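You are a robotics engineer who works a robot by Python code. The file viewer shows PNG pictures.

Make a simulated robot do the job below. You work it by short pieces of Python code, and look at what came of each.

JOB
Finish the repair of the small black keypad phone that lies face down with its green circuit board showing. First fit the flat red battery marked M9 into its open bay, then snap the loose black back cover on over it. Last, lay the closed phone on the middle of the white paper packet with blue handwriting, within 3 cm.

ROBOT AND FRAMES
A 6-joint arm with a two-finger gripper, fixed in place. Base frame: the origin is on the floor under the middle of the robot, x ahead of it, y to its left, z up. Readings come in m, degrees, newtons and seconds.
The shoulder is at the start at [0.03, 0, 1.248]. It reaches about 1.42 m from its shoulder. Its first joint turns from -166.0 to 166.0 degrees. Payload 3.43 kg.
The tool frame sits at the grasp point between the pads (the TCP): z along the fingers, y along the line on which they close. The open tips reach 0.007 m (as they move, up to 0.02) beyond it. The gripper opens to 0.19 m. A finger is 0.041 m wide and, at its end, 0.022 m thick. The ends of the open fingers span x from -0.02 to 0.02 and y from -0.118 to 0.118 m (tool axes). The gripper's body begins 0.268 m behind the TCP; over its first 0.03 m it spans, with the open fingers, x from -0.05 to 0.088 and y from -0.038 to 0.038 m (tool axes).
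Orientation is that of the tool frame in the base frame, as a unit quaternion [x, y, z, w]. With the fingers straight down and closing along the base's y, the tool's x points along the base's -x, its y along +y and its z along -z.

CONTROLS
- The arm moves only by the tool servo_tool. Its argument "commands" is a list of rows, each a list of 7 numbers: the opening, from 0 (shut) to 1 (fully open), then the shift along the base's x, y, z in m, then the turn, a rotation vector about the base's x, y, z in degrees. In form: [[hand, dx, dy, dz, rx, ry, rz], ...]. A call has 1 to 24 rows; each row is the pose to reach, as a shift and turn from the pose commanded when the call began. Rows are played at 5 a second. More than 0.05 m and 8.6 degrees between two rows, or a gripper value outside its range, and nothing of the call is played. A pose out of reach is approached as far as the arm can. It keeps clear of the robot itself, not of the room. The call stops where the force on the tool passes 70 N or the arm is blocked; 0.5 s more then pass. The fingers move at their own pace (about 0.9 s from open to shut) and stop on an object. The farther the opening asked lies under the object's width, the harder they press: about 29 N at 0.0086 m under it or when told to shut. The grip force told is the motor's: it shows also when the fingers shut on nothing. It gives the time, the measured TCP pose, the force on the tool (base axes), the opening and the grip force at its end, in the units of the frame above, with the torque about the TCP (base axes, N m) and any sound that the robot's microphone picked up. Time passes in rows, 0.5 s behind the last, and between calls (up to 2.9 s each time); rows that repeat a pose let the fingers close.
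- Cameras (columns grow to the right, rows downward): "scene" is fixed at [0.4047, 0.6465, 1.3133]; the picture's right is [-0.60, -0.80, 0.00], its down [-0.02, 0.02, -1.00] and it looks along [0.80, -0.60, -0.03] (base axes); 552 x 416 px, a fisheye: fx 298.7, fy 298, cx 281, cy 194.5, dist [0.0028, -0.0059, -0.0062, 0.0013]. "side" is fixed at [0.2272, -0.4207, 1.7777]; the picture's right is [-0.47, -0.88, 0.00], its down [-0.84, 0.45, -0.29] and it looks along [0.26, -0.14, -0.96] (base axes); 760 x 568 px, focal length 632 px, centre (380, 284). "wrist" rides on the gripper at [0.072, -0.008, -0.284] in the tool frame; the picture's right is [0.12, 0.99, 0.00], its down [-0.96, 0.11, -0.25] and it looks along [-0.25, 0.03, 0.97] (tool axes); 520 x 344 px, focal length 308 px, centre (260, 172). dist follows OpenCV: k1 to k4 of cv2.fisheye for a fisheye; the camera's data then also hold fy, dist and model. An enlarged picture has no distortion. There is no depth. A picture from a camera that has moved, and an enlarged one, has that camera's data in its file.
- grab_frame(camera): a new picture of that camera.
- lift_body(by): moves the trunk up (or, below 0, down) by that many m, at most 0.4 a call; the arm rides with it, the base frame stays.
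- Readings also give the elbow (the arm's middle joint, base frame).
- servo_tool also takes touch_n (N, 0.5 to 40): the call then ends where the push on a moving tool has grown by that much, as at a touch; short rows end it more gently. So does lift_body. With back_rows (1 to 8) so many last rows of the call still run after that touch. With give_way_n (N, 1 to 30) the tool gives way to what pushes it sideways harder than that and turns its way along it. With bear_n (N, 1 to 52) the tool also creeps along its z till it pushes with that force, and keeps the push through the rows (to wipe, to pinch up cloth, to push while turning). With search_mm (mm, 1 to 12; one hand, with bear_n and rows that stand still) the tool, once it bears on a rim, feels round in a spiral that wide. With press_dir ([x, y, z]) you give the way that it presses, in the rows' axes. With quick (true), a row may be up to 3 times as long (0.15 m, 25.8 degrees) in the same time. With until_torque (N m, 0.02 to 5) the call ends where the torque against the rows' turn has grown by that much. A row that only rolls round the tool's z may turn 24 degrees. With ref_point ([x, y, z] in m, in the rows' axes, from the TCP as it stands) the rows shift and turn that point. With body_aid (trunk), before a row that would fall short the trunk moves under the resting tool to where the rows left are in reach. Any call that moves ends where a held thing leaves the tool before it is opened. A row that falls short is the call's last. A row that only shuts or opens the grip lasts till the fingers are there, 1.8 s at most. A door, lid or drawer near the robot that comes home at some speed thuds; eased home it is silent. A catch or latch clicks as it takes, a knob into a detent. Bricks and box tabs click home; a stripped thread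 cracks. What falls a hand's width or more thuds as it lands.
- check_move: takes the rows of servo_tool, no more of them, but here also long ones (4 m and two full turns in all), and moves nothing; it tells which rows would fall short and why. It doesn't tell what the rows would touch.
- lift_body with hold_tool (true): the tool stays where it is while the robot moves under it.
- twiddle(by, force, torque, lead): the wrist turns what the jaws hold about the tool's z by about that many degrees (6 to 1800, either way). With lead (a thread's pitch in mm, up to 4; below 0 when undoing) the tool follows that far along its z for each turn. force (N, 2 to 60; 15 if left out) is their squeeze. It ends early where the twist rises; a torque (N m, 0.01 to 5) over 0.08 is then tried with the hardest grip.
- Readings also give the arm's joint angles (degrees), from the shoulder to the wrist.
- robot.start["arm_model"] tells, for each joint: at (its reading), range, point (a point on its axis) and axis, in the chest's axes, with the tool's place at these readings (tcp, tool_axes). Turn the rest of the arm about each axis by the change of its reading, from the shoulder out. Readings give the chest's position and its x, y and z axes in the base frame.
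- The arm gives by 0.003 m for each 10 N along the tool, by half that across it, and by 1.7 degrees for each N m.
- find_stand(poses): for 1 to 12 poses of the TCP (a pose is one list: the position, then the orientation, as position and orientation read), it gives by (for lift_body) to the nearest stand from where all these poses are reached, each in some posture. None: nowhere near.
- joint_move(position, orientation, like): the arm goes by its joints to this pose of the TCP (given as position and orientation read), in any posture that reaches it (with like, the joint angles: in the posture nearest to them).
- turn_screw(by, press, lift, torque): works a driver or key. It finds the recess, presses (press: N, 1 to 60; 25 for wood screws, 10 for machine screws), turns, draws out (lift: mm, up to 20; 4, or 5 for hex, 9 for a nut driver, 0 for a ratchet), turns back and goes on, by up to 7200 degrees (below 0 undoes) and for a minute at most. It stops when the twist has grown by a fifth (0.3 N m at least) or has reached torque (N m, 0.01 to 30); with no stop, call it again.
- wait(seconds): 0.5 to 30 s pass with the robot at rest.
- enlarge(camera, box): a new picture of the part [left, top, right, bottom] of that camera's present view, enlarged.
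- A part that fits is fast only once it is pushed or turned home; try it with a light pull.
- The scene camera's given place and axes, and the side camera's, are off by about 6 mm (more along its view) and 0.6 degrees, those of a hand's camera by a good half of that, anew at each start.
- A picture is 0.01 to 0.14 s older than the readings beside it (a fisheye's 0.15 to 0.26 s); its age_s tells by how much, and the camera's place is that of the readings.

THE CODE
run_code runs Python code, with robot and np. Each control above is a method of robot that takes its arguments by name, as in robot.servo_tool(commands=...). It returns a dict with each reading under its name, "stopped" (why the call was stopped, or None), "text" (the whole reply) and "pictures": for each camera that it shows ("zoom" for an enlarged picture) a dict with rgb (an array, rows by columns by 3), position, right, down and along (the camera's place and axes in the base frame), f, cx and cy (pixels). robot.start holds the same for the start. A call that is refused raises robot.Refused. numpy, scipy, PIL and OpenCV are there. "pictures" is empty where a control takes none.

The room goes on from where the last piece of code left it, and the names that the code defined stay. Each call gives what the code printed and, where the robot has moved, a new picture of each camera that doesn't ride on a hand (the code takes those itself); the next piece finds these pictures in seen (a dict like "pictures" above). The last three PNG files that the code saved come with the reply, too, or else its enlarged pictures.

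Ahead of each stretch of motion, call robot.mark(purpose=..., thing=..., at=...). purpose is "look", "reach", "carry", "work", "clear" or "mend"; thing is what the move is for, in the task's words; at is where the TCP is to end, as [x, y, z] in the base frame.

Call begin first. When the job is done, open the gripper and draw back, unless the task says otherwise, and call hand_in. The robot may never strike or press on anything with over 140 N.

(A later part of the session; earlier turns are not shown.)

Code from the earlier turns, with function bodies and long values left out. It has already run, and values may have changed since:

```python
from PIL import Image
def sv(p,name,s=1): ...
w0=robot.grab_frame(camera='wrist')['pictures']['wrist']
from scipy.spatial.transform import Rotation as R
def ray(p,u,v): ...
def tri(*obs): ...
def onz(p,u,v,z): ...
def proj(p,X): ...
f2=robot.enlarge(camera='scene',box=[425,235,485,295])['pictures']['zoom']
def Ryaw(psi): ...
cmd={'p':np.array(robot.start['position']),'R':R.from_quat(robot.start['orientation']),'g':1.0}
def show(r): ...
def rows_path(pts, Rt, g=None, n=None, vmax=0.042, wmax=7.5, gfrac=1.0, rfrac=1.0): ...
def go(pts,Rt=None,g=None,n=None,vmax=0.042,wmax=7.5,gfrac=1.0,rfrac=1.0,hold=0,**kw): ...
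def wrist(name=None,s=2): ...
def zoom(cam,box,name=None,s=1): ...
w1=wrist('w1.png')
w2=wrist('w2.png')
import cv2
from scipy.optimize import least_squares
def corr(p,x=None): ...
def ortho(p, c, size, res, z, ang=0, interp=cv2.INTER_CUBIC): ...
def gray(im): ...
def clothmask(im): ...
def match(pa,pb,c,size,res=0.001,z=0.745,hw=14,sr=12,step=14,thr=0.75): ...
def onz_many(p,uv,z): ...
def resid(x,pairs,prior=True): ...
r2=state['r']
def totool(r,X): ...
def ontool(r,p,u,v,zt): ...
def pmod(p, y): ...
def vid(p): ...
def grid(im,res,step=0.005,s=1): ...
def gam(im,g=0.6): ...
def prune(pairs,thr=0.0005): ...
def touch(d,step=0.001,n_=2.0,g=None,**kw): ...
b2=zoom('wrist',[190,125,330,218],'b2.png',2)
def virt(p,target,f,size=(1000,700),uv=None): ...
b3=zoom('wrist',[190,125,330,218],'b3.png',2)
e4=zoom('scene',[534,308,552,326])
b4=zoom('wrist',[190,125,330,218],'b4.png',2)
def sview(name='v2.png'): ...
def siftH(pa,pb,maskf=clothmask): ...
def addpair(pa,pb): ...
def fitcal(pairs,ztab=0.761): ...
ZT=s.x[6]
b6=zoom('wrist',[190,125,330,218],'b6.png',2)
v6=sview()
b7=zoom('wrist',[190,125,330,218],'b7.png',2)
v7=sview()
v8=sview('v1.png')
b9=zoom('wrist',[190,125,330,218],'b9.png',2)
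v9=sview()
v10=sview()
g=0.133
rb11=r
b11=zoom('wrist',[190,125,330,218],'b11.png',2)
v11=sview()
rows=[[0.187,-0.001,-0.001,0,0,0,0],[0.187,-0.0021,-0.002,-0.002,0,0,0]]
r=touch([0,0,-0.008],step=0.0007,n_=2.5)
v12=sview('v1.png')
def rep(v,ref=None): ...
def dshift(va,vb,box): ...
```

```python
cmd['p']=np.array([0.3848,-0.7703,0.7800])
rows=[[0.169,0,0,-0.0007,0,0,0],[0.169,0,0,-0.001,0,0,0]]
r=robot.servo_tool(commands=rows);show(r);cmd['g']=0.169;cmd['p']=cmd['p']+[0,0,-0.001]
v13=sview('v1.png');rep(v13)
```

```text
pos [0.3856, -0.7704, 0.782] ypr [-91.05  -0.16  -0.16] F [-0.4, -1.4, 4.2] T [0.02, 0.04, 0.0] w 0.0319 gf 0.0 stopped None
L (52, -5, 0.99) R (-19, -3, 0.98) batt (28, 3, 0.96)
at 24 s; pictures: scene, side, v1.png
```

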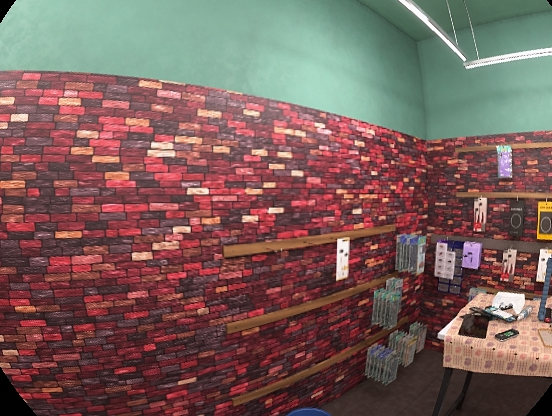

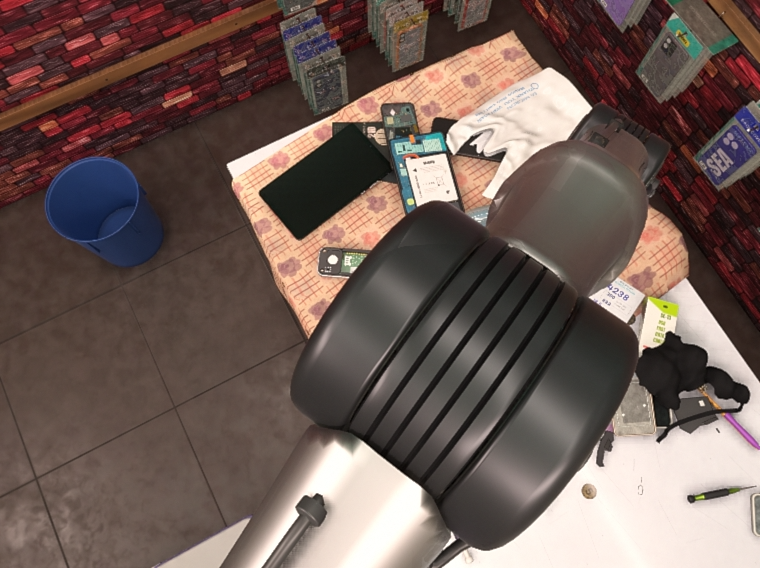

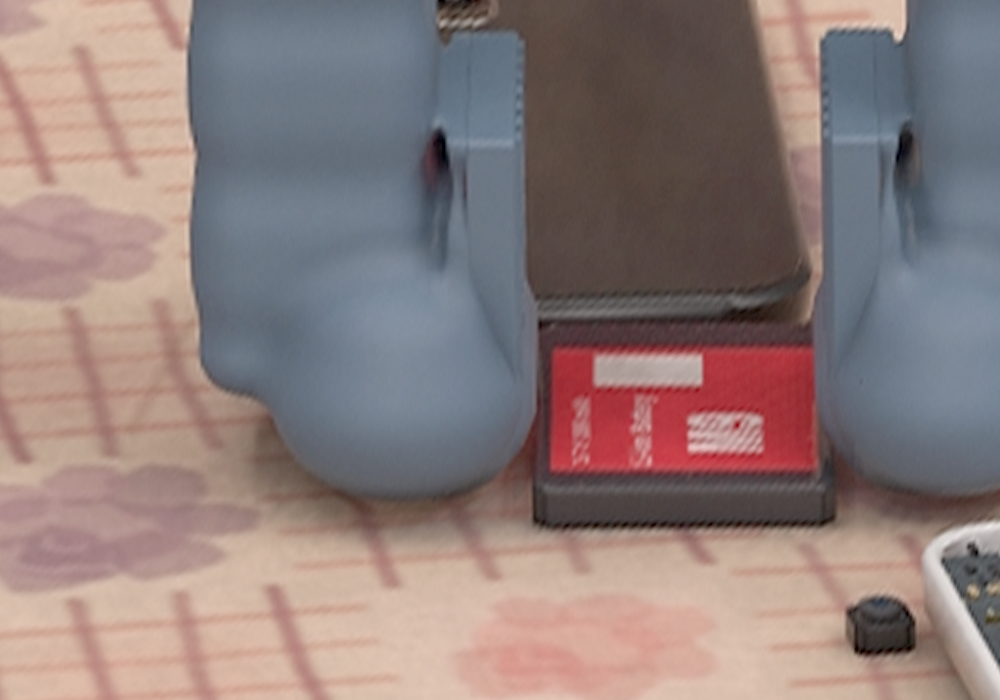

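```python
b13=zoom('wrist',[190,125,330,218])
g=0.1528
rows=[[g,0,0,-0.0005,0,0,0],[g,0,0,-0.0005,0,0,0]]
r=robot.servo_tool(commands=rows);show(r);cmd['g']=g;cmd['p']=cmd['p']+[0,0,-0.0005]
v14=sview('v1.png');rep(v14)
b14=zoom('wrist',[190,125,330,218],'b14.png',2)
```

```text
pos [0.3856, -0.7703, 0.7821] ypr [-90.97  -0.25  -0.24] F [0.6, 0.2, 4.0] T [-0.01, 0.07, 0.0] w 0.0293 gf 2.5 stopped None
L (59, -4, 0.99) R (-28, -4, 0.98) batt (22, 3, 0.98)
at 25 s; pictures: scene, side, v1.png, b14.png
```

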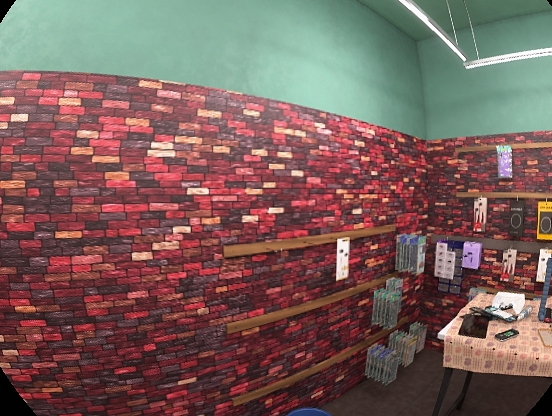

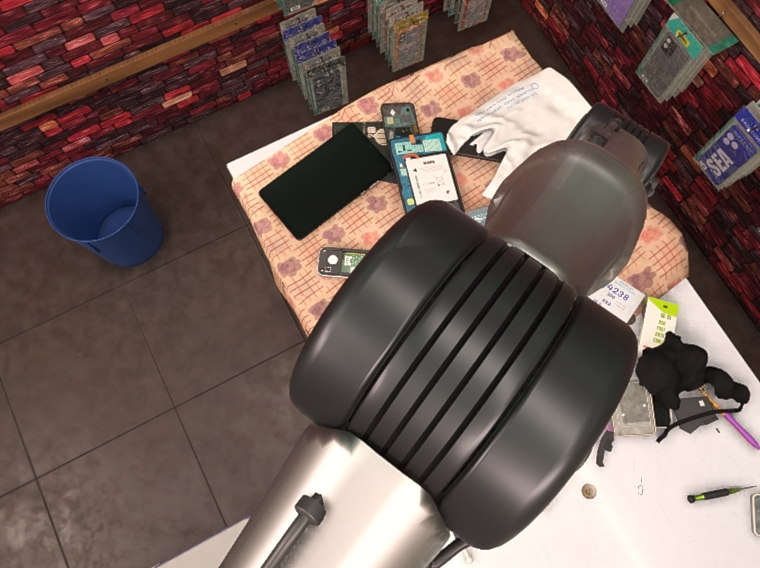

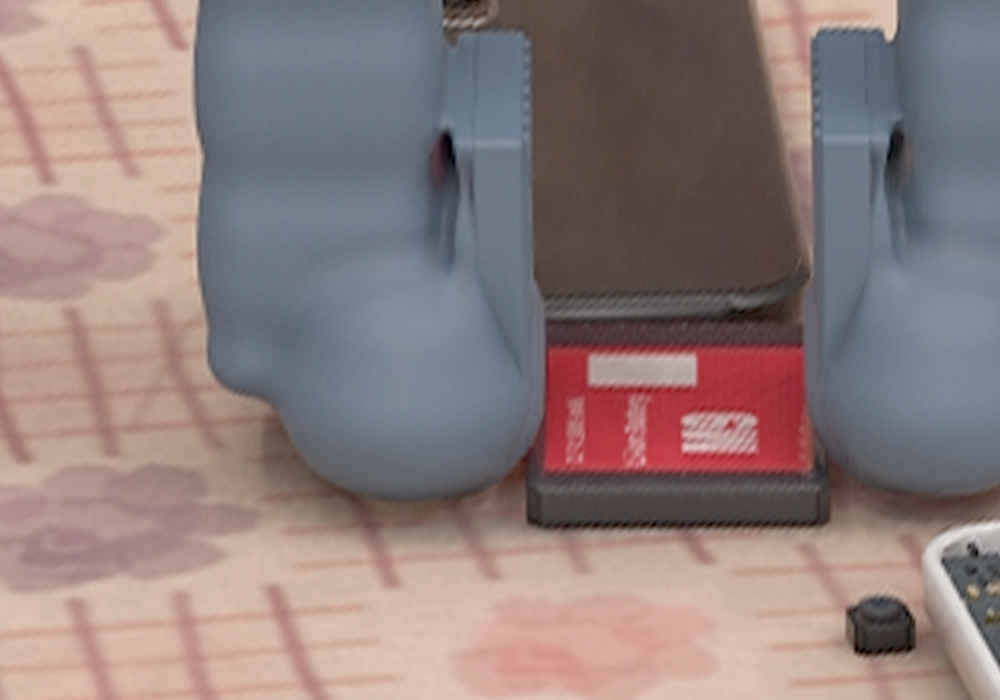

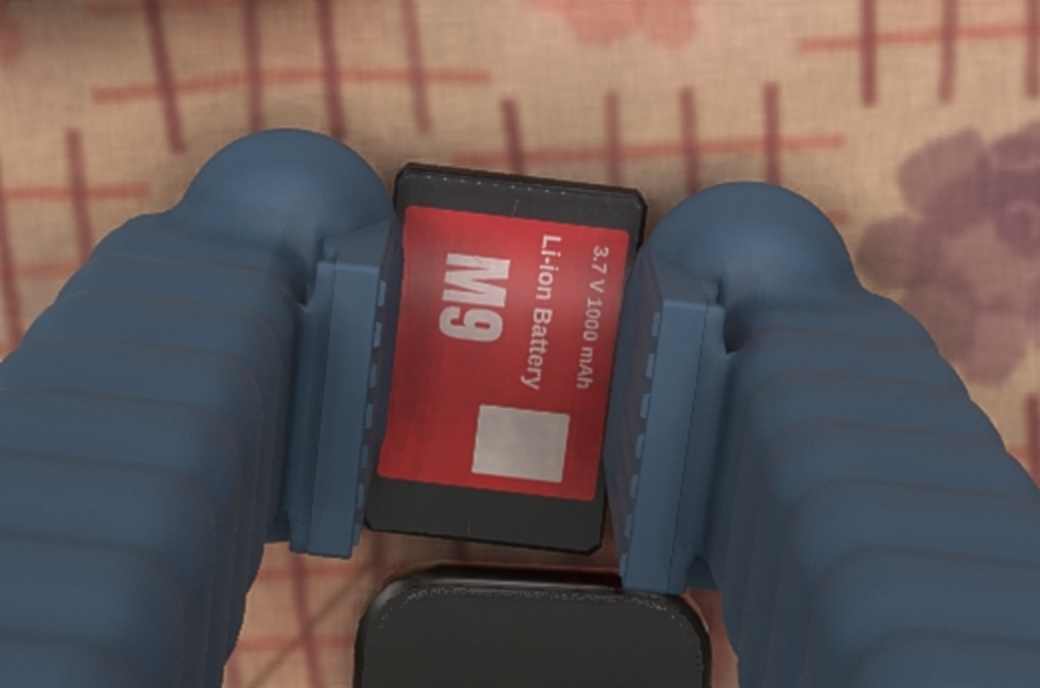

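```python
robot.mark(purpose='carry',thing='red battery M9',at=[0.541,-0.548,0.79])
rows=[[g,0,0,z,0,0,0] for z in (0.001,0.002,0.003,0.0045,0.006,0.008)]
r=robot.servo_tool(commands=rows);show(r);cmd['p']=cmd['p']+[0,0,0.008];rb15=r
v15=sview('v1.png');rep(v15)
b15=zoom('wrist',[190,125,330,218],'b15.png',2)
```

```text
pos [0.3852, -0.7701, 0.7829] ypr [-91.05  -0.16  -0.16] F [0.0, -0.7, -0.2] T [-0.05, 0.0, -0.02] w 0.0284 gf 0.0 stopped stopped in row 6: the held thing left the tool; the commanded pose is now the measured one
L (66, -19, 0.99) R (-28, -18, 0.98) batt (31, 6, 0.95)
at 26 s; pictures: scene, side, v1.png, b15.png
```

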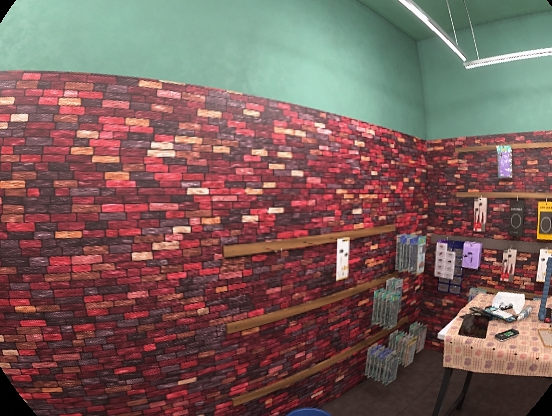

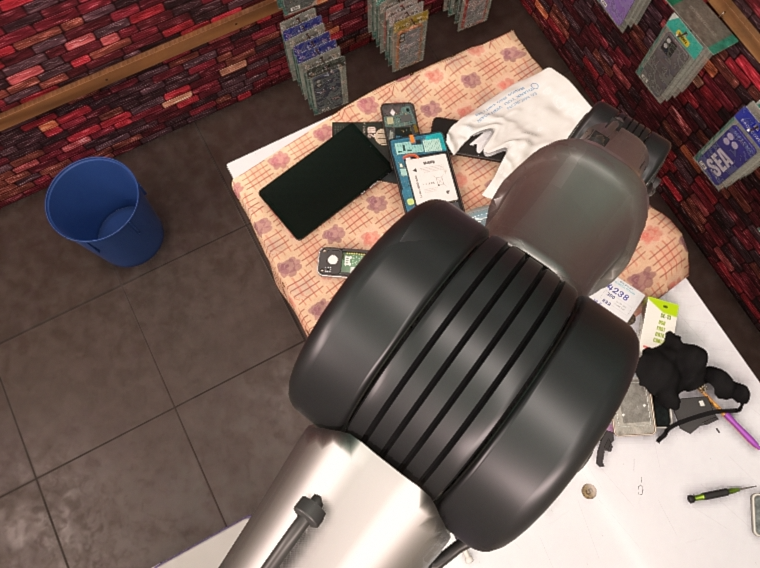

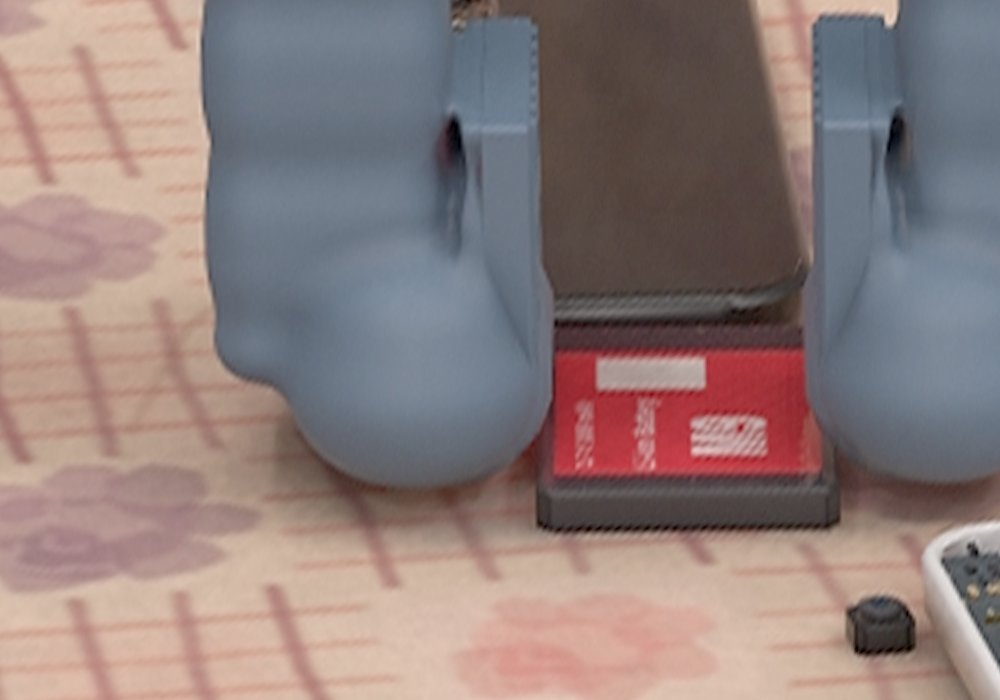

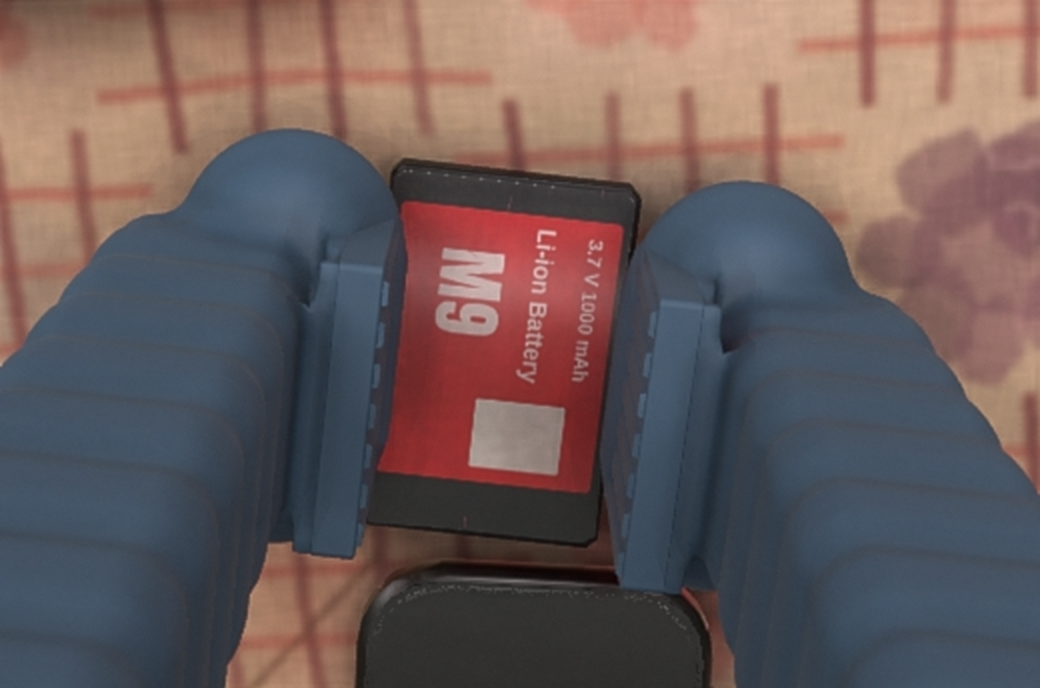

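```python
def enh(im,lo,hi):
    g=im.astype('f4').mean(2);g=cv2.GaussianBlur(g,(0,0),1.5);return np.clip((g-lo)/(hi-lo)*255,0,255).astype('u1')
v=virt(f2,None,15000,uv=(340,245),size=(900,700));A=enh(v['rgb'],30,95)
Image.fromarray(A).save('t1.png')
t2=zoom('wrist',[262,140,320,215]);Image.fromarray(enh(cv2.resize(t2['rgb'],None,fx=2,fy=2,interpolation=cv2.INTER_CUBIC),35,110)).save('t2.png')
v=virt(e4,None,13000,uv=(276,276))
Image.fromarray(enh(cv2.resize(v11['rgb'][0:560,150:1000],None,fx=1.3,fy=1.3,interpolation=cv2.INTER_CUBIC),30,120)).save('t3.png')
```

```text
at 26 s; pictures: t1.png, t2.png, t3.png
```

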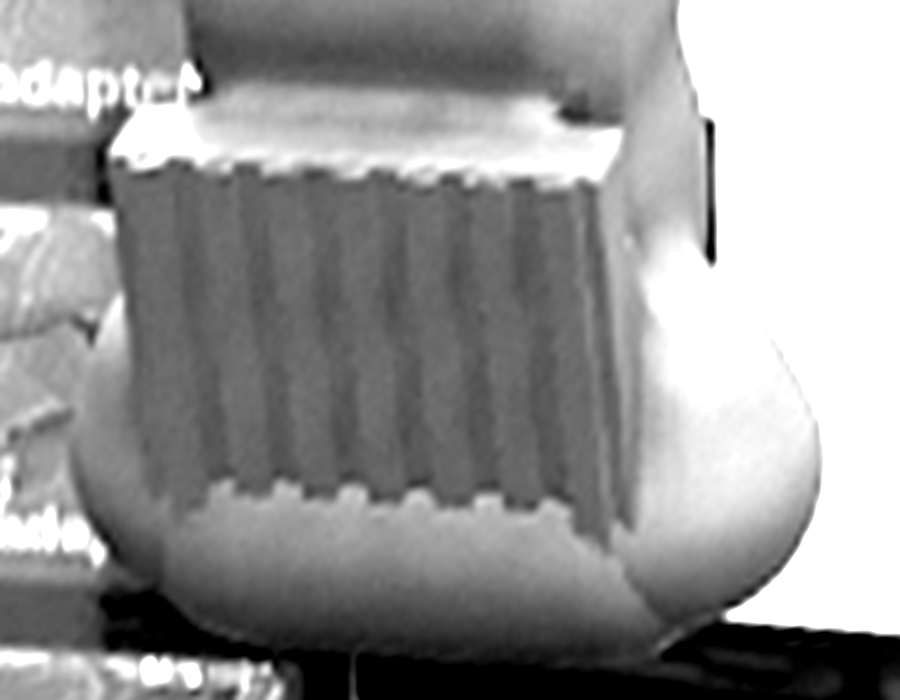

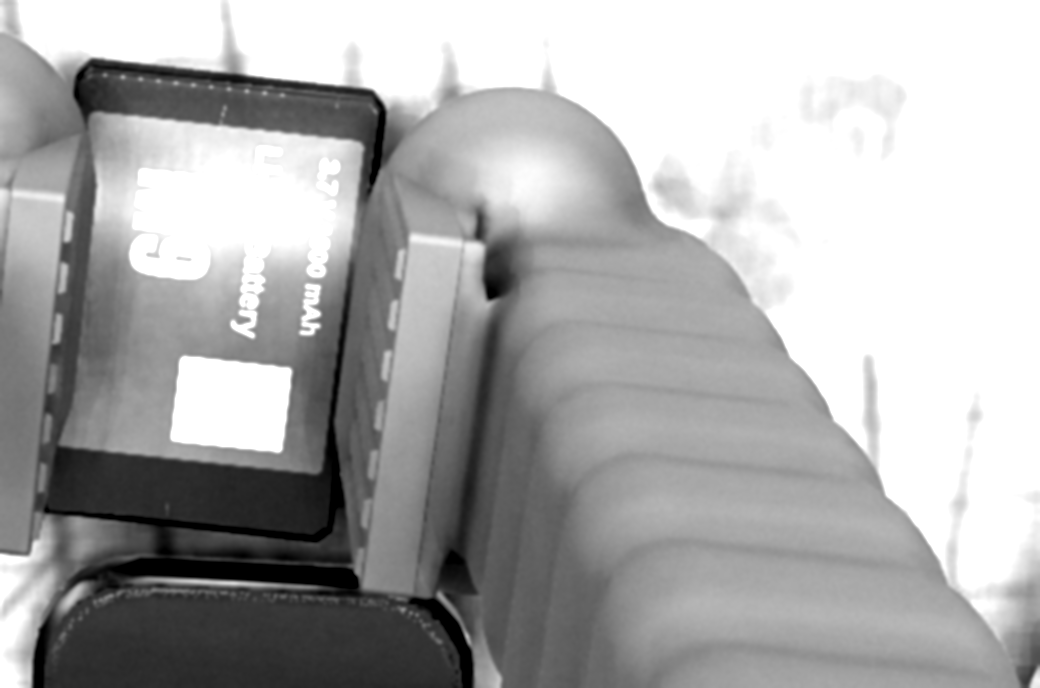

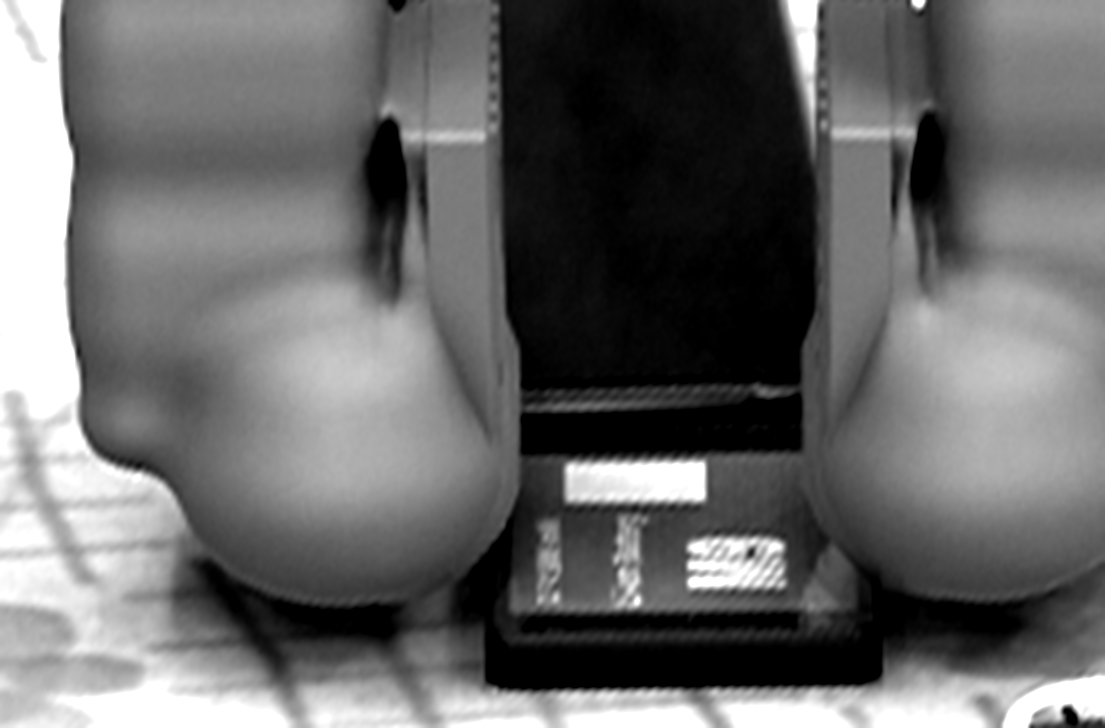

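```python
def eccH(pa,pb):
    A,B=siftH(pa,pb);H,m=cv2.findHomography(A-.5,B-.5,cv2.RANSAC,1.0)
    ga,gb=gray(pa['rgb']),gray(pb['rgb'])
    def cm(p):
        f=cv2.GaussianBlur(p['rgb'],(0,0),2).astype('f4')
        m=(f[...,0]>f[...,2]+5)&(f[...,0]>90)&(f[...,1]>0.55*f[...,0])
        m[60:,170:345]=False
        return cv2.erode(m.astype('u1'),np.ones((15,15),'u1'))
    ma,mb=cm(pa),cm(pb)
    gw=cv2.warpPerspective(gb,H,ga.shape[::-1],flags=cv2.INTER_CUBIC|cv2.WARP_INVERSE_MAP);mw=cv2.warpPerspective(mb,H,ga.shape[::-1],flags=cv2.INTER_NEAREST|cv2.WARP_INVERSE_MAP)
    mm=(ma&mw);mm[:6]=0;mm[-6:]=0;mm[:,:6]=0;mm[:,-6:]=0
    pts=cv2.goodFeaturesToTrack(ga,150,0.01,10,mask=mm,blockSize=9)
    u8=lambda g:np.clip(g*4+128,0,255).astype('u1')
    p2,st,err=cv2.calcOpticalFlowPyrLK(u8(ga),u8(gw),pts,None,winSize=(21,21),maxLevel=1)
    ok=(st.ravel()>0)&(np.linalg.norm(p2-pts,axis=2).ravel()<2.5)
    return pts[ok,0]+.5,cv2.perspectiveTransform(p2[ok],H)[:,0]+.5
def relpose(pa,pb,zt):
    A,B=eccH(pa,pb);X=onz_many(corr(pa),A,zt)
    def res(y):
        return np.r_[(onz_many(corr(pmod(pb,y)),B,zt)-X)[:,:2].ravel()/0.00005,y[:3]/np.radians(0.12)]
    s=least_squares(res,np.zeros(6),loss='soft_l1',x_scale=0.001)
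    return pmod(pb,s.x),len(A),np.median(abs(s.fun))*0.05
Mc=np.stack([w2['right'],w2['down'],w2['along']],1)
tip_cam=Mc.T@(R.from_quat(r2['orientation']).apply(np.array([0,0,0.0])-np.array([0.072,-0.008,-0.284])))
def tcp_from(p): return p['position']+np.stack([p['right'],p['down'],p['along']],1)@tip_cam
for nm,p in [('b2',b2),('b3',b3),('b4',b4),('b7',b7),('b9',b9),('b11',b11),('b13',b13),('b14',b14),('b15',b15)]:
    try:
        q,n,e=relpose(b6,p,ZT);print(nm,n,round(e,3),'img',((tcp_from(q)-tcp_from(b6))*1000).round(2),'read',((tcp_from(p)-tcp_from(b6))*1000).round(2))
    except Exception as ex: print(nm,ex)
```

```text
b2 62 0.049 img [19.82 -3.47  0.34] read [17.94 -2.36 -0.49]
b3 95 0.034 img [20.34 -3.42  5.11] read [19.29 -2.11  3.13]
b4 109 0.041 img [17.41 -2.67  5.5 ] read [15.82 -1.58  4.08]
b7 145 0.031 img [ 0.68 -0.15  1.03] read [ 0.33 -0.02 -0.83]
b9 148 0.026 img [-0.07 -0.18  0.94] read [0.14 0.64 0.13]
b11 140 0.033 img [0.4  2.11 5.01] read [-0.83  3.24  5.78]
b13 147 0.031 img [-1.98 -0.19  0.3 ] read [-2.32  0.75 -0.68]
b14 145 0.03 img [-1.92 -0.14  0.39] read [-2.28  0.81 -0.55]
b15 146 0.029 img [-2.17  0.23  2.44] read [-2.    1.32  1.68]
at 26 s; pictures: none, as the robot has not moved
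```

```python
def mapimg(p,c,size,res,z,step=0.05):
    im,_=ortho(corr(p) if abs(p['position'][2]-1.7777)>0.01 else p,c,size,res,z);im=im.copy();H,W=im.shape[:2]
    for x in np.arange(np.ceil((c[0]-size[0]/2)/step)*step,c[0]+size[0]/2,step):
        u=int(W/2+(x-c[0])/res);cv2.line(im,(u,0),(u,H),(0,200,255),1);cv2.putText(im,'%.2f'%x,(u+2,12),0,0.45,(0,0,255),1)
    for y in np.arange(np.ceil((c[1]-size[1]/2)/step)*step,c[1]+size[1]/2,step):
        v=int(H/2-(y-c[1])/res);cv2.line(im,(0,v),(W,v),(0,200,255),1);cv2.putText(im,'%.2f'%y,(2,v-2),0,0.45,(0,0,255),1)
    return im
Image.fromarray(np.hstack([mapimg(p,(0.47,-0.61),(0.32,0.46),0.0005,ZT) for p in (w1,w2)])).save('o.png')
Image.fromarray(np.hstack([mapimg(p,(0.60,-0.46),(0.36,0.16),0.0005,ZT,0.02) for p in (w0,w1)])).save('o2.png')
e5=zoom('scene',[490,335,552,385]);v=virt(e5,None,3500,uv=(276,276));sv(v,'v.png')
```

```text
at 26 s; pictures: o.png, o2.png, v.png
```

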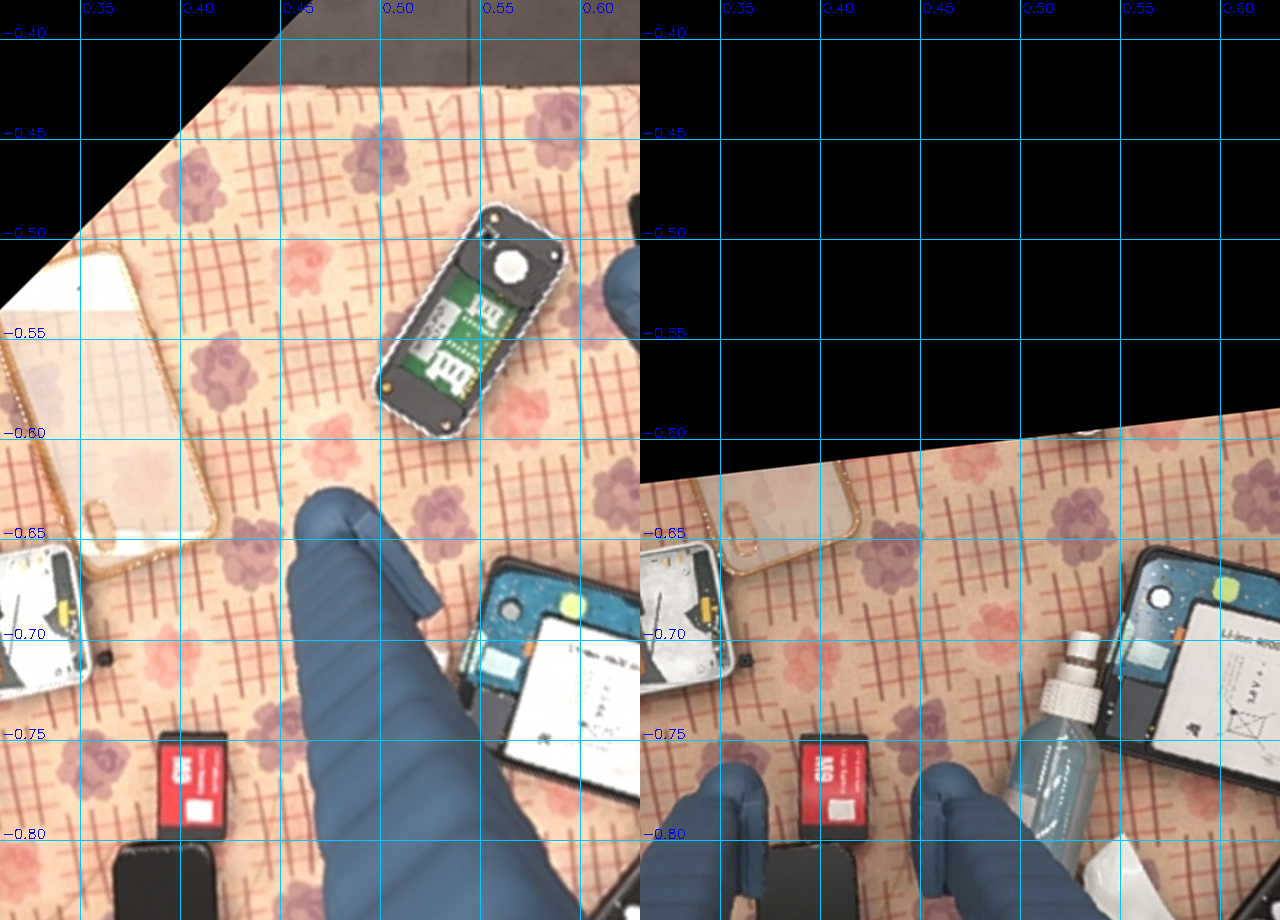

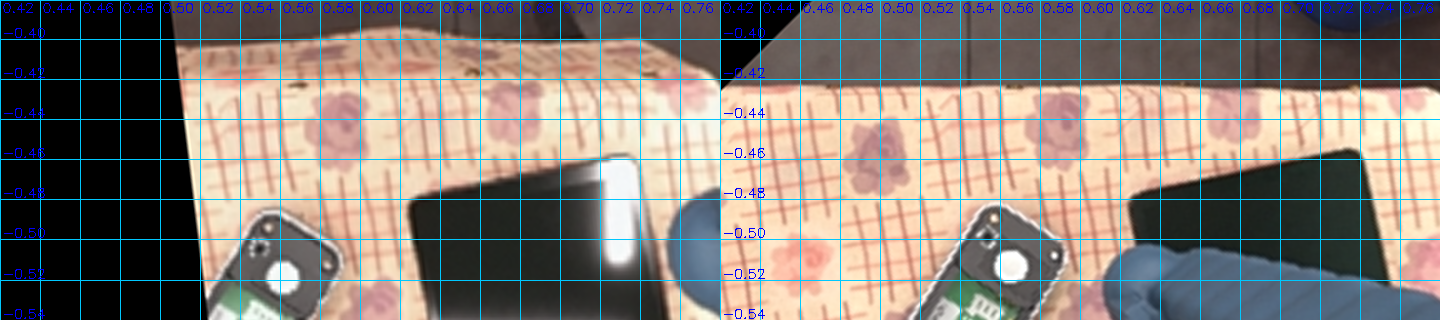

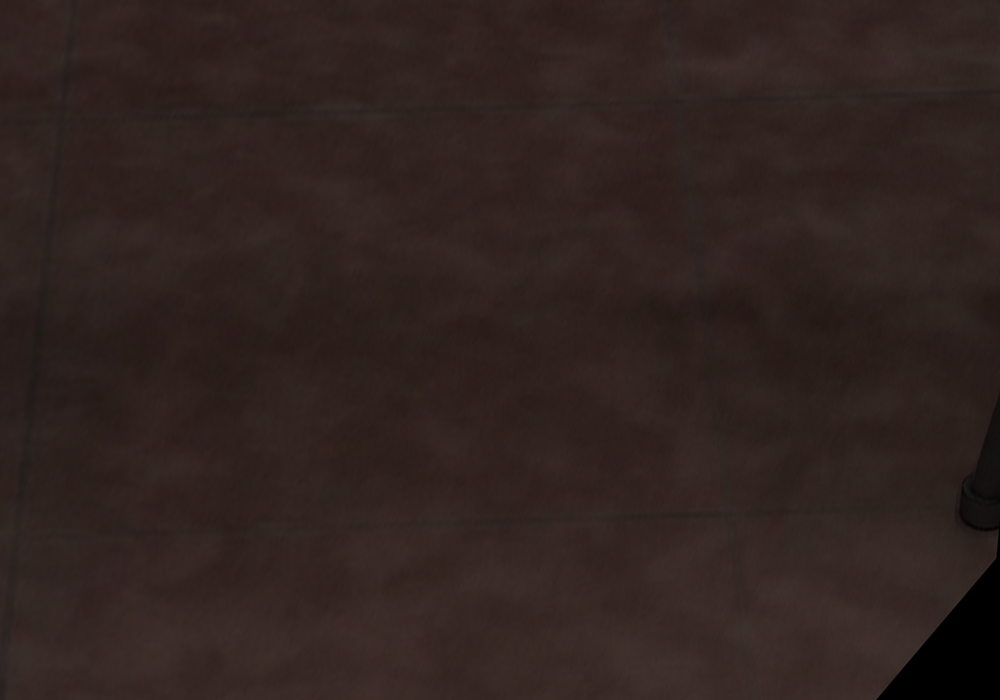

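```python
cmd['p']=np.array(rb15['position']);cmd['R']=R.from_quat(rb15['orientation'])
robot.mark(purpose='reach',thing='red battery M9',at=[0.384,-0.771,0.787])
rows=[[0.153,0,0,0.004,0,0,0],[0.153,-0.0005,-0.0005,0.0075,0,0,0],[0.08,-0.001,-0.001,0.0075,0,0,0],[0.012,-0.001,-0.001,0.0065,0,0,0]]
r=robot.servo_tool(commands=rows);show(r);cmd['g']=0.012;cmd['p']=cmd['p']+[-0.001,-0.001,0.0065]
r=touch([0,0,-0.007],step=0.001,n_=3)
d0=zoom('wrist',[190,125,330,218],'d0.png',2)
vv=sview('v1.png')
```

```text
pos [0.384, -0.7701, 0.7894] ypr [-91.05  -0.24  -0.08] F [0.0, 0.3, 0.1] T [0.05, -0.02, 0.02] w 0.0 gf 27.5 stopped None
pos [0.3845, -0.7715, 0.7858] ypr [-91.05  -0.24  -0.08] F [-0.8, -0.4, 2.4] T [0.05, -0.01, -0.01] w 0.0 gf 23.8 stopped stopped in row 6: the force on the tool changed by as much as was asked; the commanded pose now lies on the row's line, as far along as the tool got
at 30 s; pictures: scene, side, d0.png, v1.png
```

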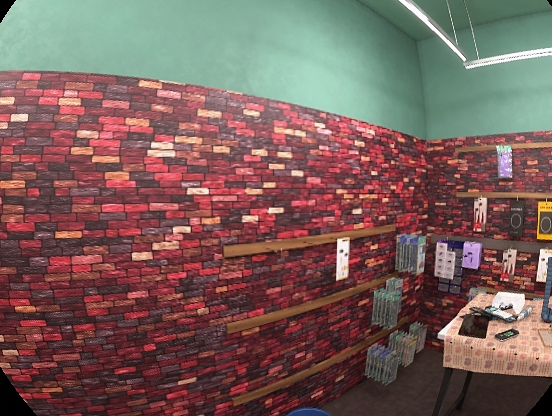

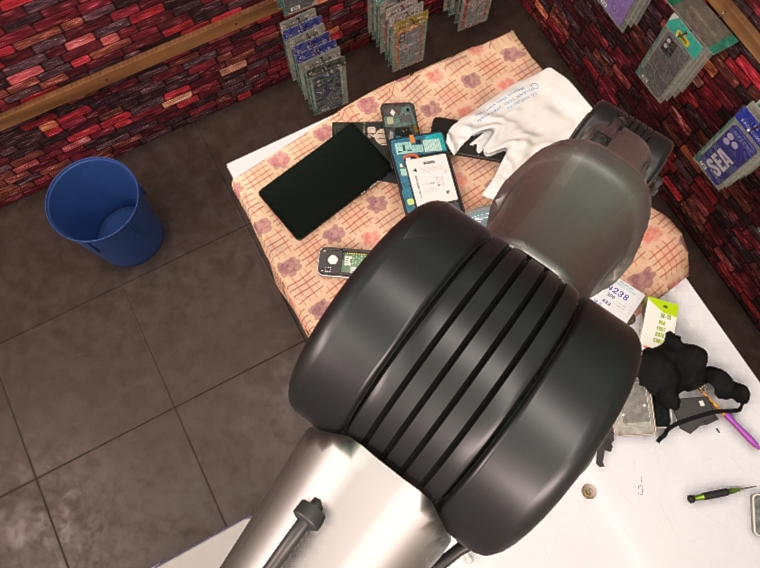

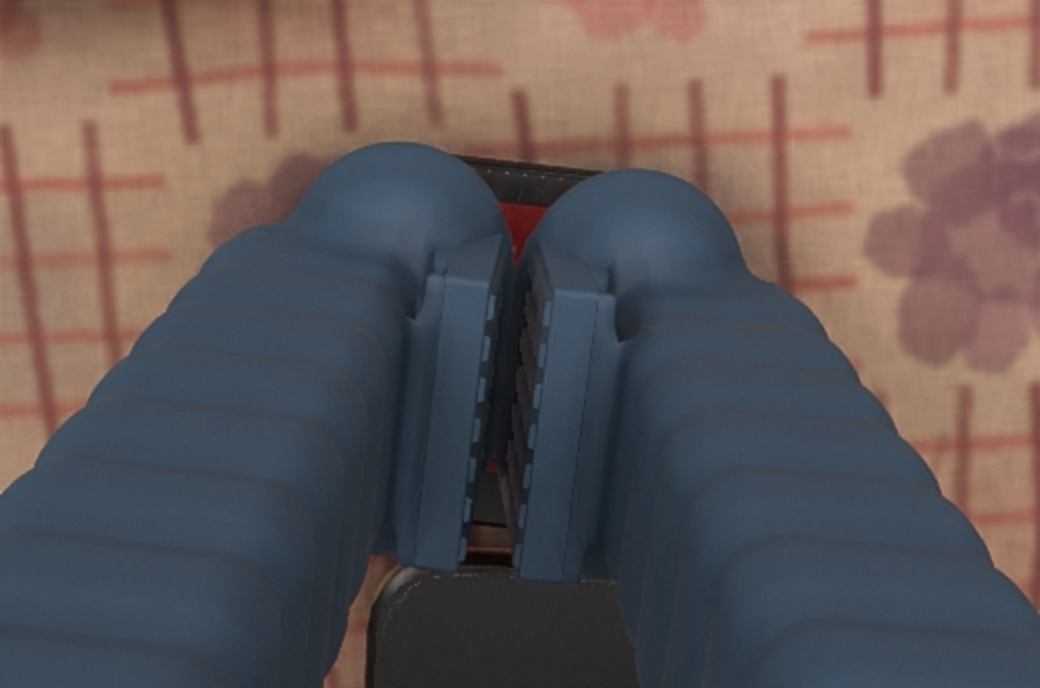

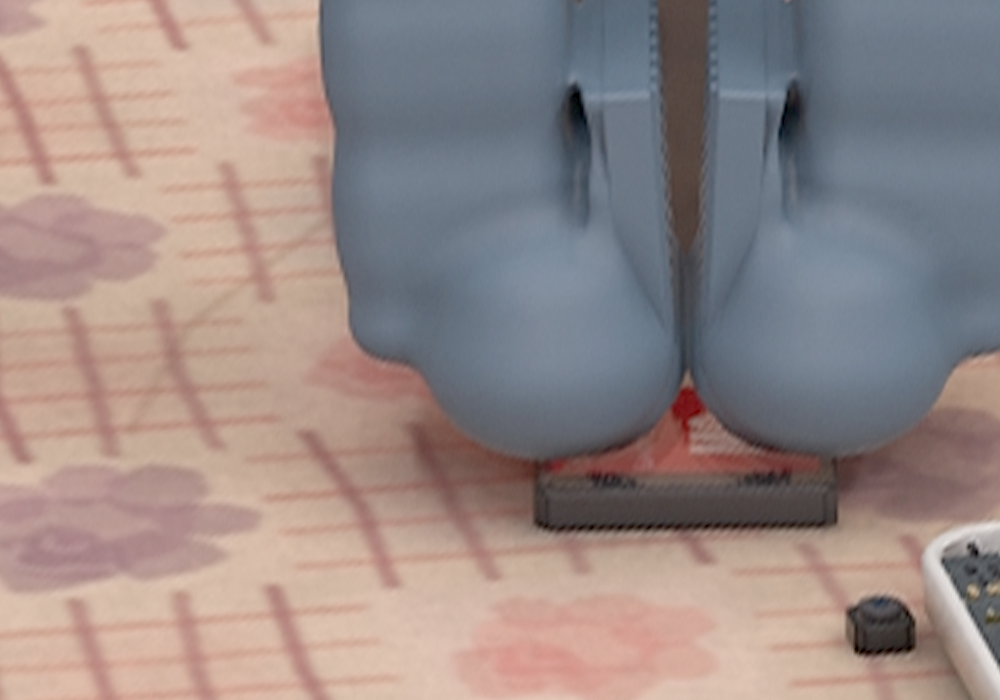

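```python
robot.mark(purpose='work',thing='red battery M9',at=[0.445,-0.45,0.786])
cmd['p']=np.array([0.3843,-0.7712,0.7855]);cmd['g']=0.0
r=go([[0.43,-0.742,0.7855],[0.462,-0.705,0.7855],[0.458,-0.64,0.7855]],vmax=0.011,bear_n=4)
print(r['text'])
d1=zoom('wrist',[190,125,330,218],'d1.png',2)
w3=wrist('w3.png')
def sview2(X,name='v2.png',f=13000,half=9):
    p=robot.start['pictures']['scene'];r_=np.array(X)-p['position'];a,b,c=r_@p['right'],r_@p['down'],r_@p['along']
    th=np.arctan2(np.hypot(a,b),c);k=p['dist'];td=th*(1+k[0]*th**2+k[1]*th**4+k[2]*th**6+k[3]*th**8)
    u=p['cx']+p['f']*td*a/np.hypot(a,b);v=p['cy']+p['fy']*td*b/np.hypot(a,b)
    e=zoom('scene',[max(0,u-half),v-half,min(552,u+half),min(416,v+half)])
    vv=virt(e,X,f);Image.fromarray(gam(vv['rgb'],0.6)).save(name);return vv
SOFF=np.array([0.0,0,0])
vv=sview2(np.array(r['position'])+[0.02,0,-0.02],f=9000,half=14)
```

```text
pos [0.4568, -0.6397, 0.7864] ypr [-91.05  -0.24  -0.08] F [-0.3, -0.9, 4.4] T [-0.01, 0.05, 0.01] w 0.0 gf 23.5 stopped None
time: 33.6
position: [0.4568, -0.6397, 0.7864]
orientation: [0.714, 0.701, -0.002, 0.001]
force: [-0.3, -0.9, 4.4]
ft_torque: [-0.01, 0.05, 0.01]
grip_width: 0.0
grip_force: 23.5
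joint angles: [56.2, 55.2, 0.0, 91.3, -0.4, 33.3, 35.2]
elbow: [0.3034, -0.4116, 1.5348]
joints allow a turn about the tool's z of: [130.0, -200.0]
trunk travel left (down, up): [-0.225, 0.215]
chest position: [-0.0, -0.0008, 1.2463]
chest axes: [[1.0, 0.0, -0.0005], [0.0, 1.0, 0.0], [0.0005, 0.0, 1.0]]
at 34 s; pictures: scene, side, d1.png, w3.png, v2.png
```

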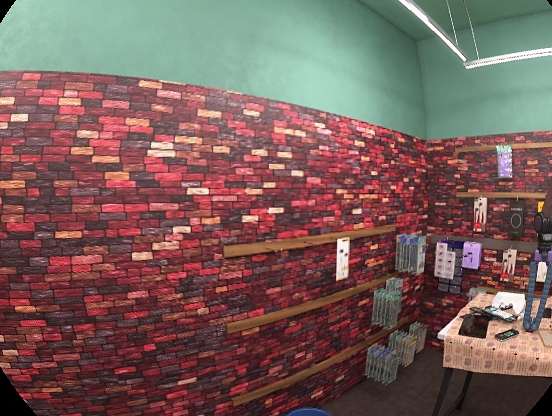

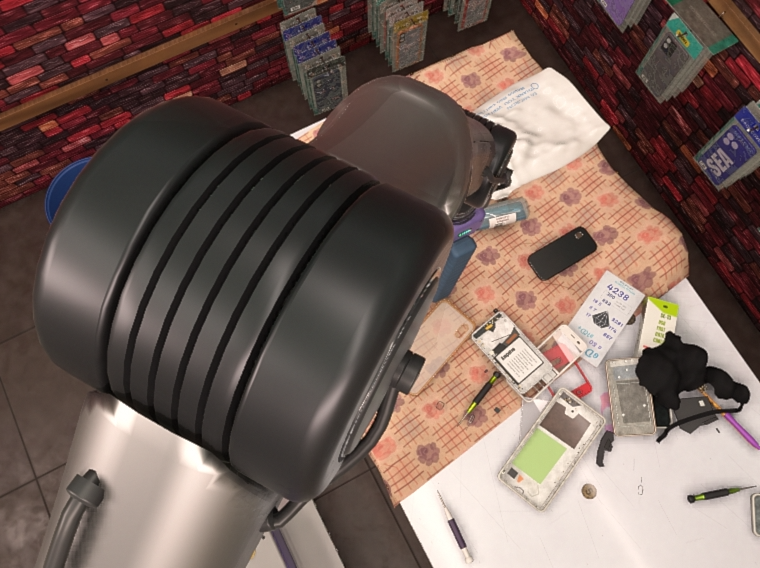

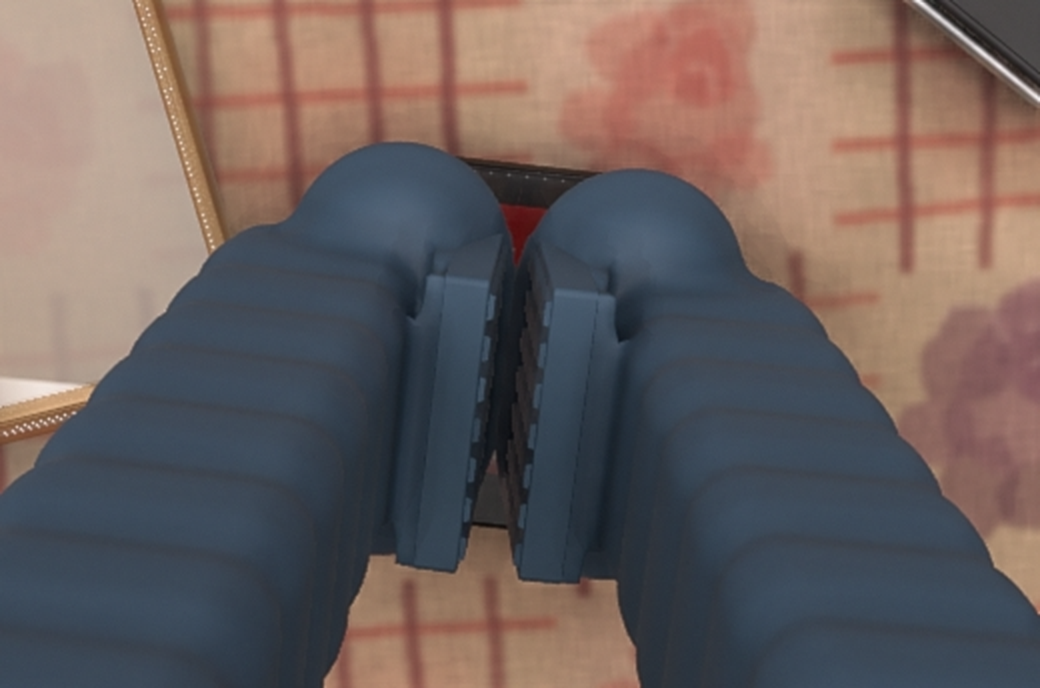

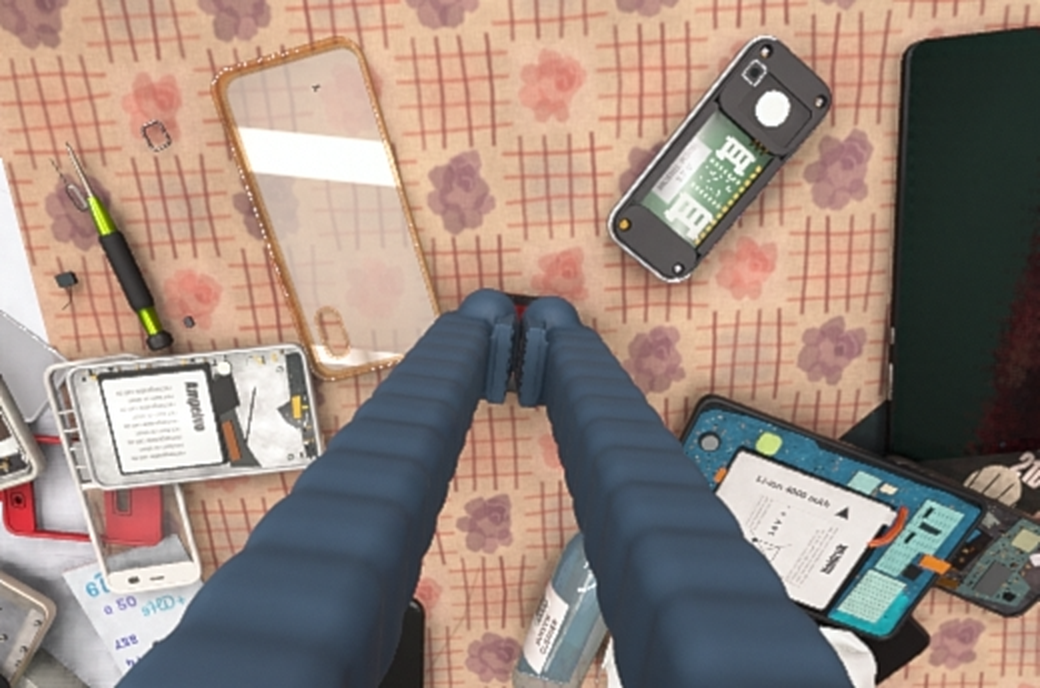

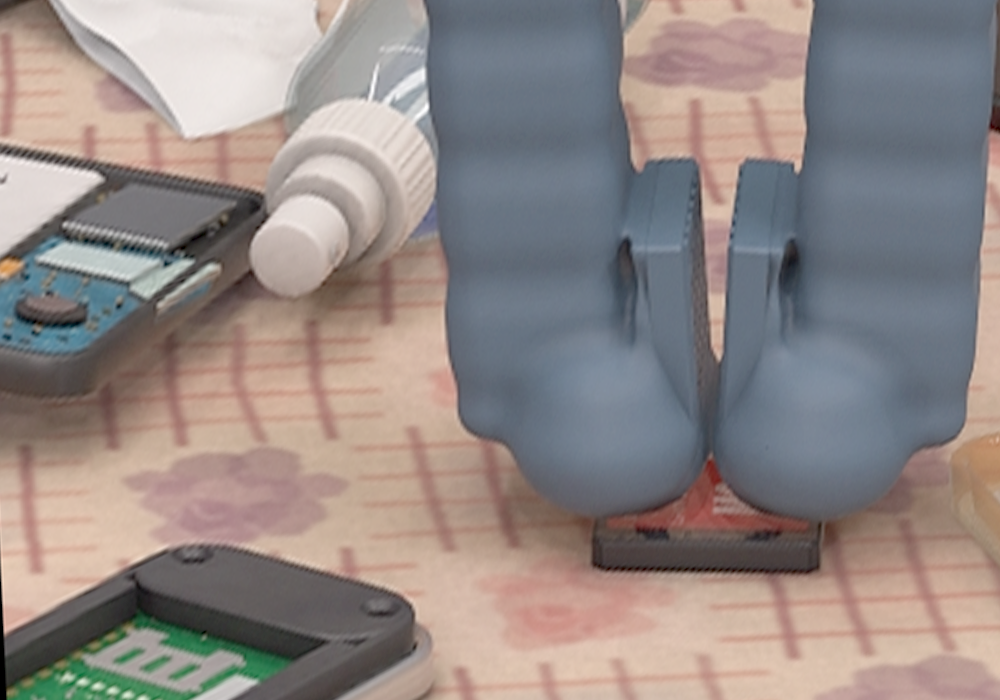

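```python
a5=zoom('wrist',[270,12,450,146],'a5.png',2)
a5b=zoom('wrist',[300,48,400,128])
r=go([[0.455,-0.58,0.7855],[0.437,-0.53,0.7855],[0.435,-0.475,0.7855]],vmax=0.014,bear_n=4)
w4=wrist('w4.png');r4=r
d2=zoom('wrist',[190,70,330,175],'d2.png',2)
```

```text
pos [0.4339, -0.474, 0.786] ypr [-91.05  -0.24  -0.08] F [0.6, -1.3, 4.8] T [-0.01, 0.02, -0.03] w 0.0 gf 23.1 stopped None
at 37 s; pictures: scene, side, a5.png, w4.png, d2.png
```

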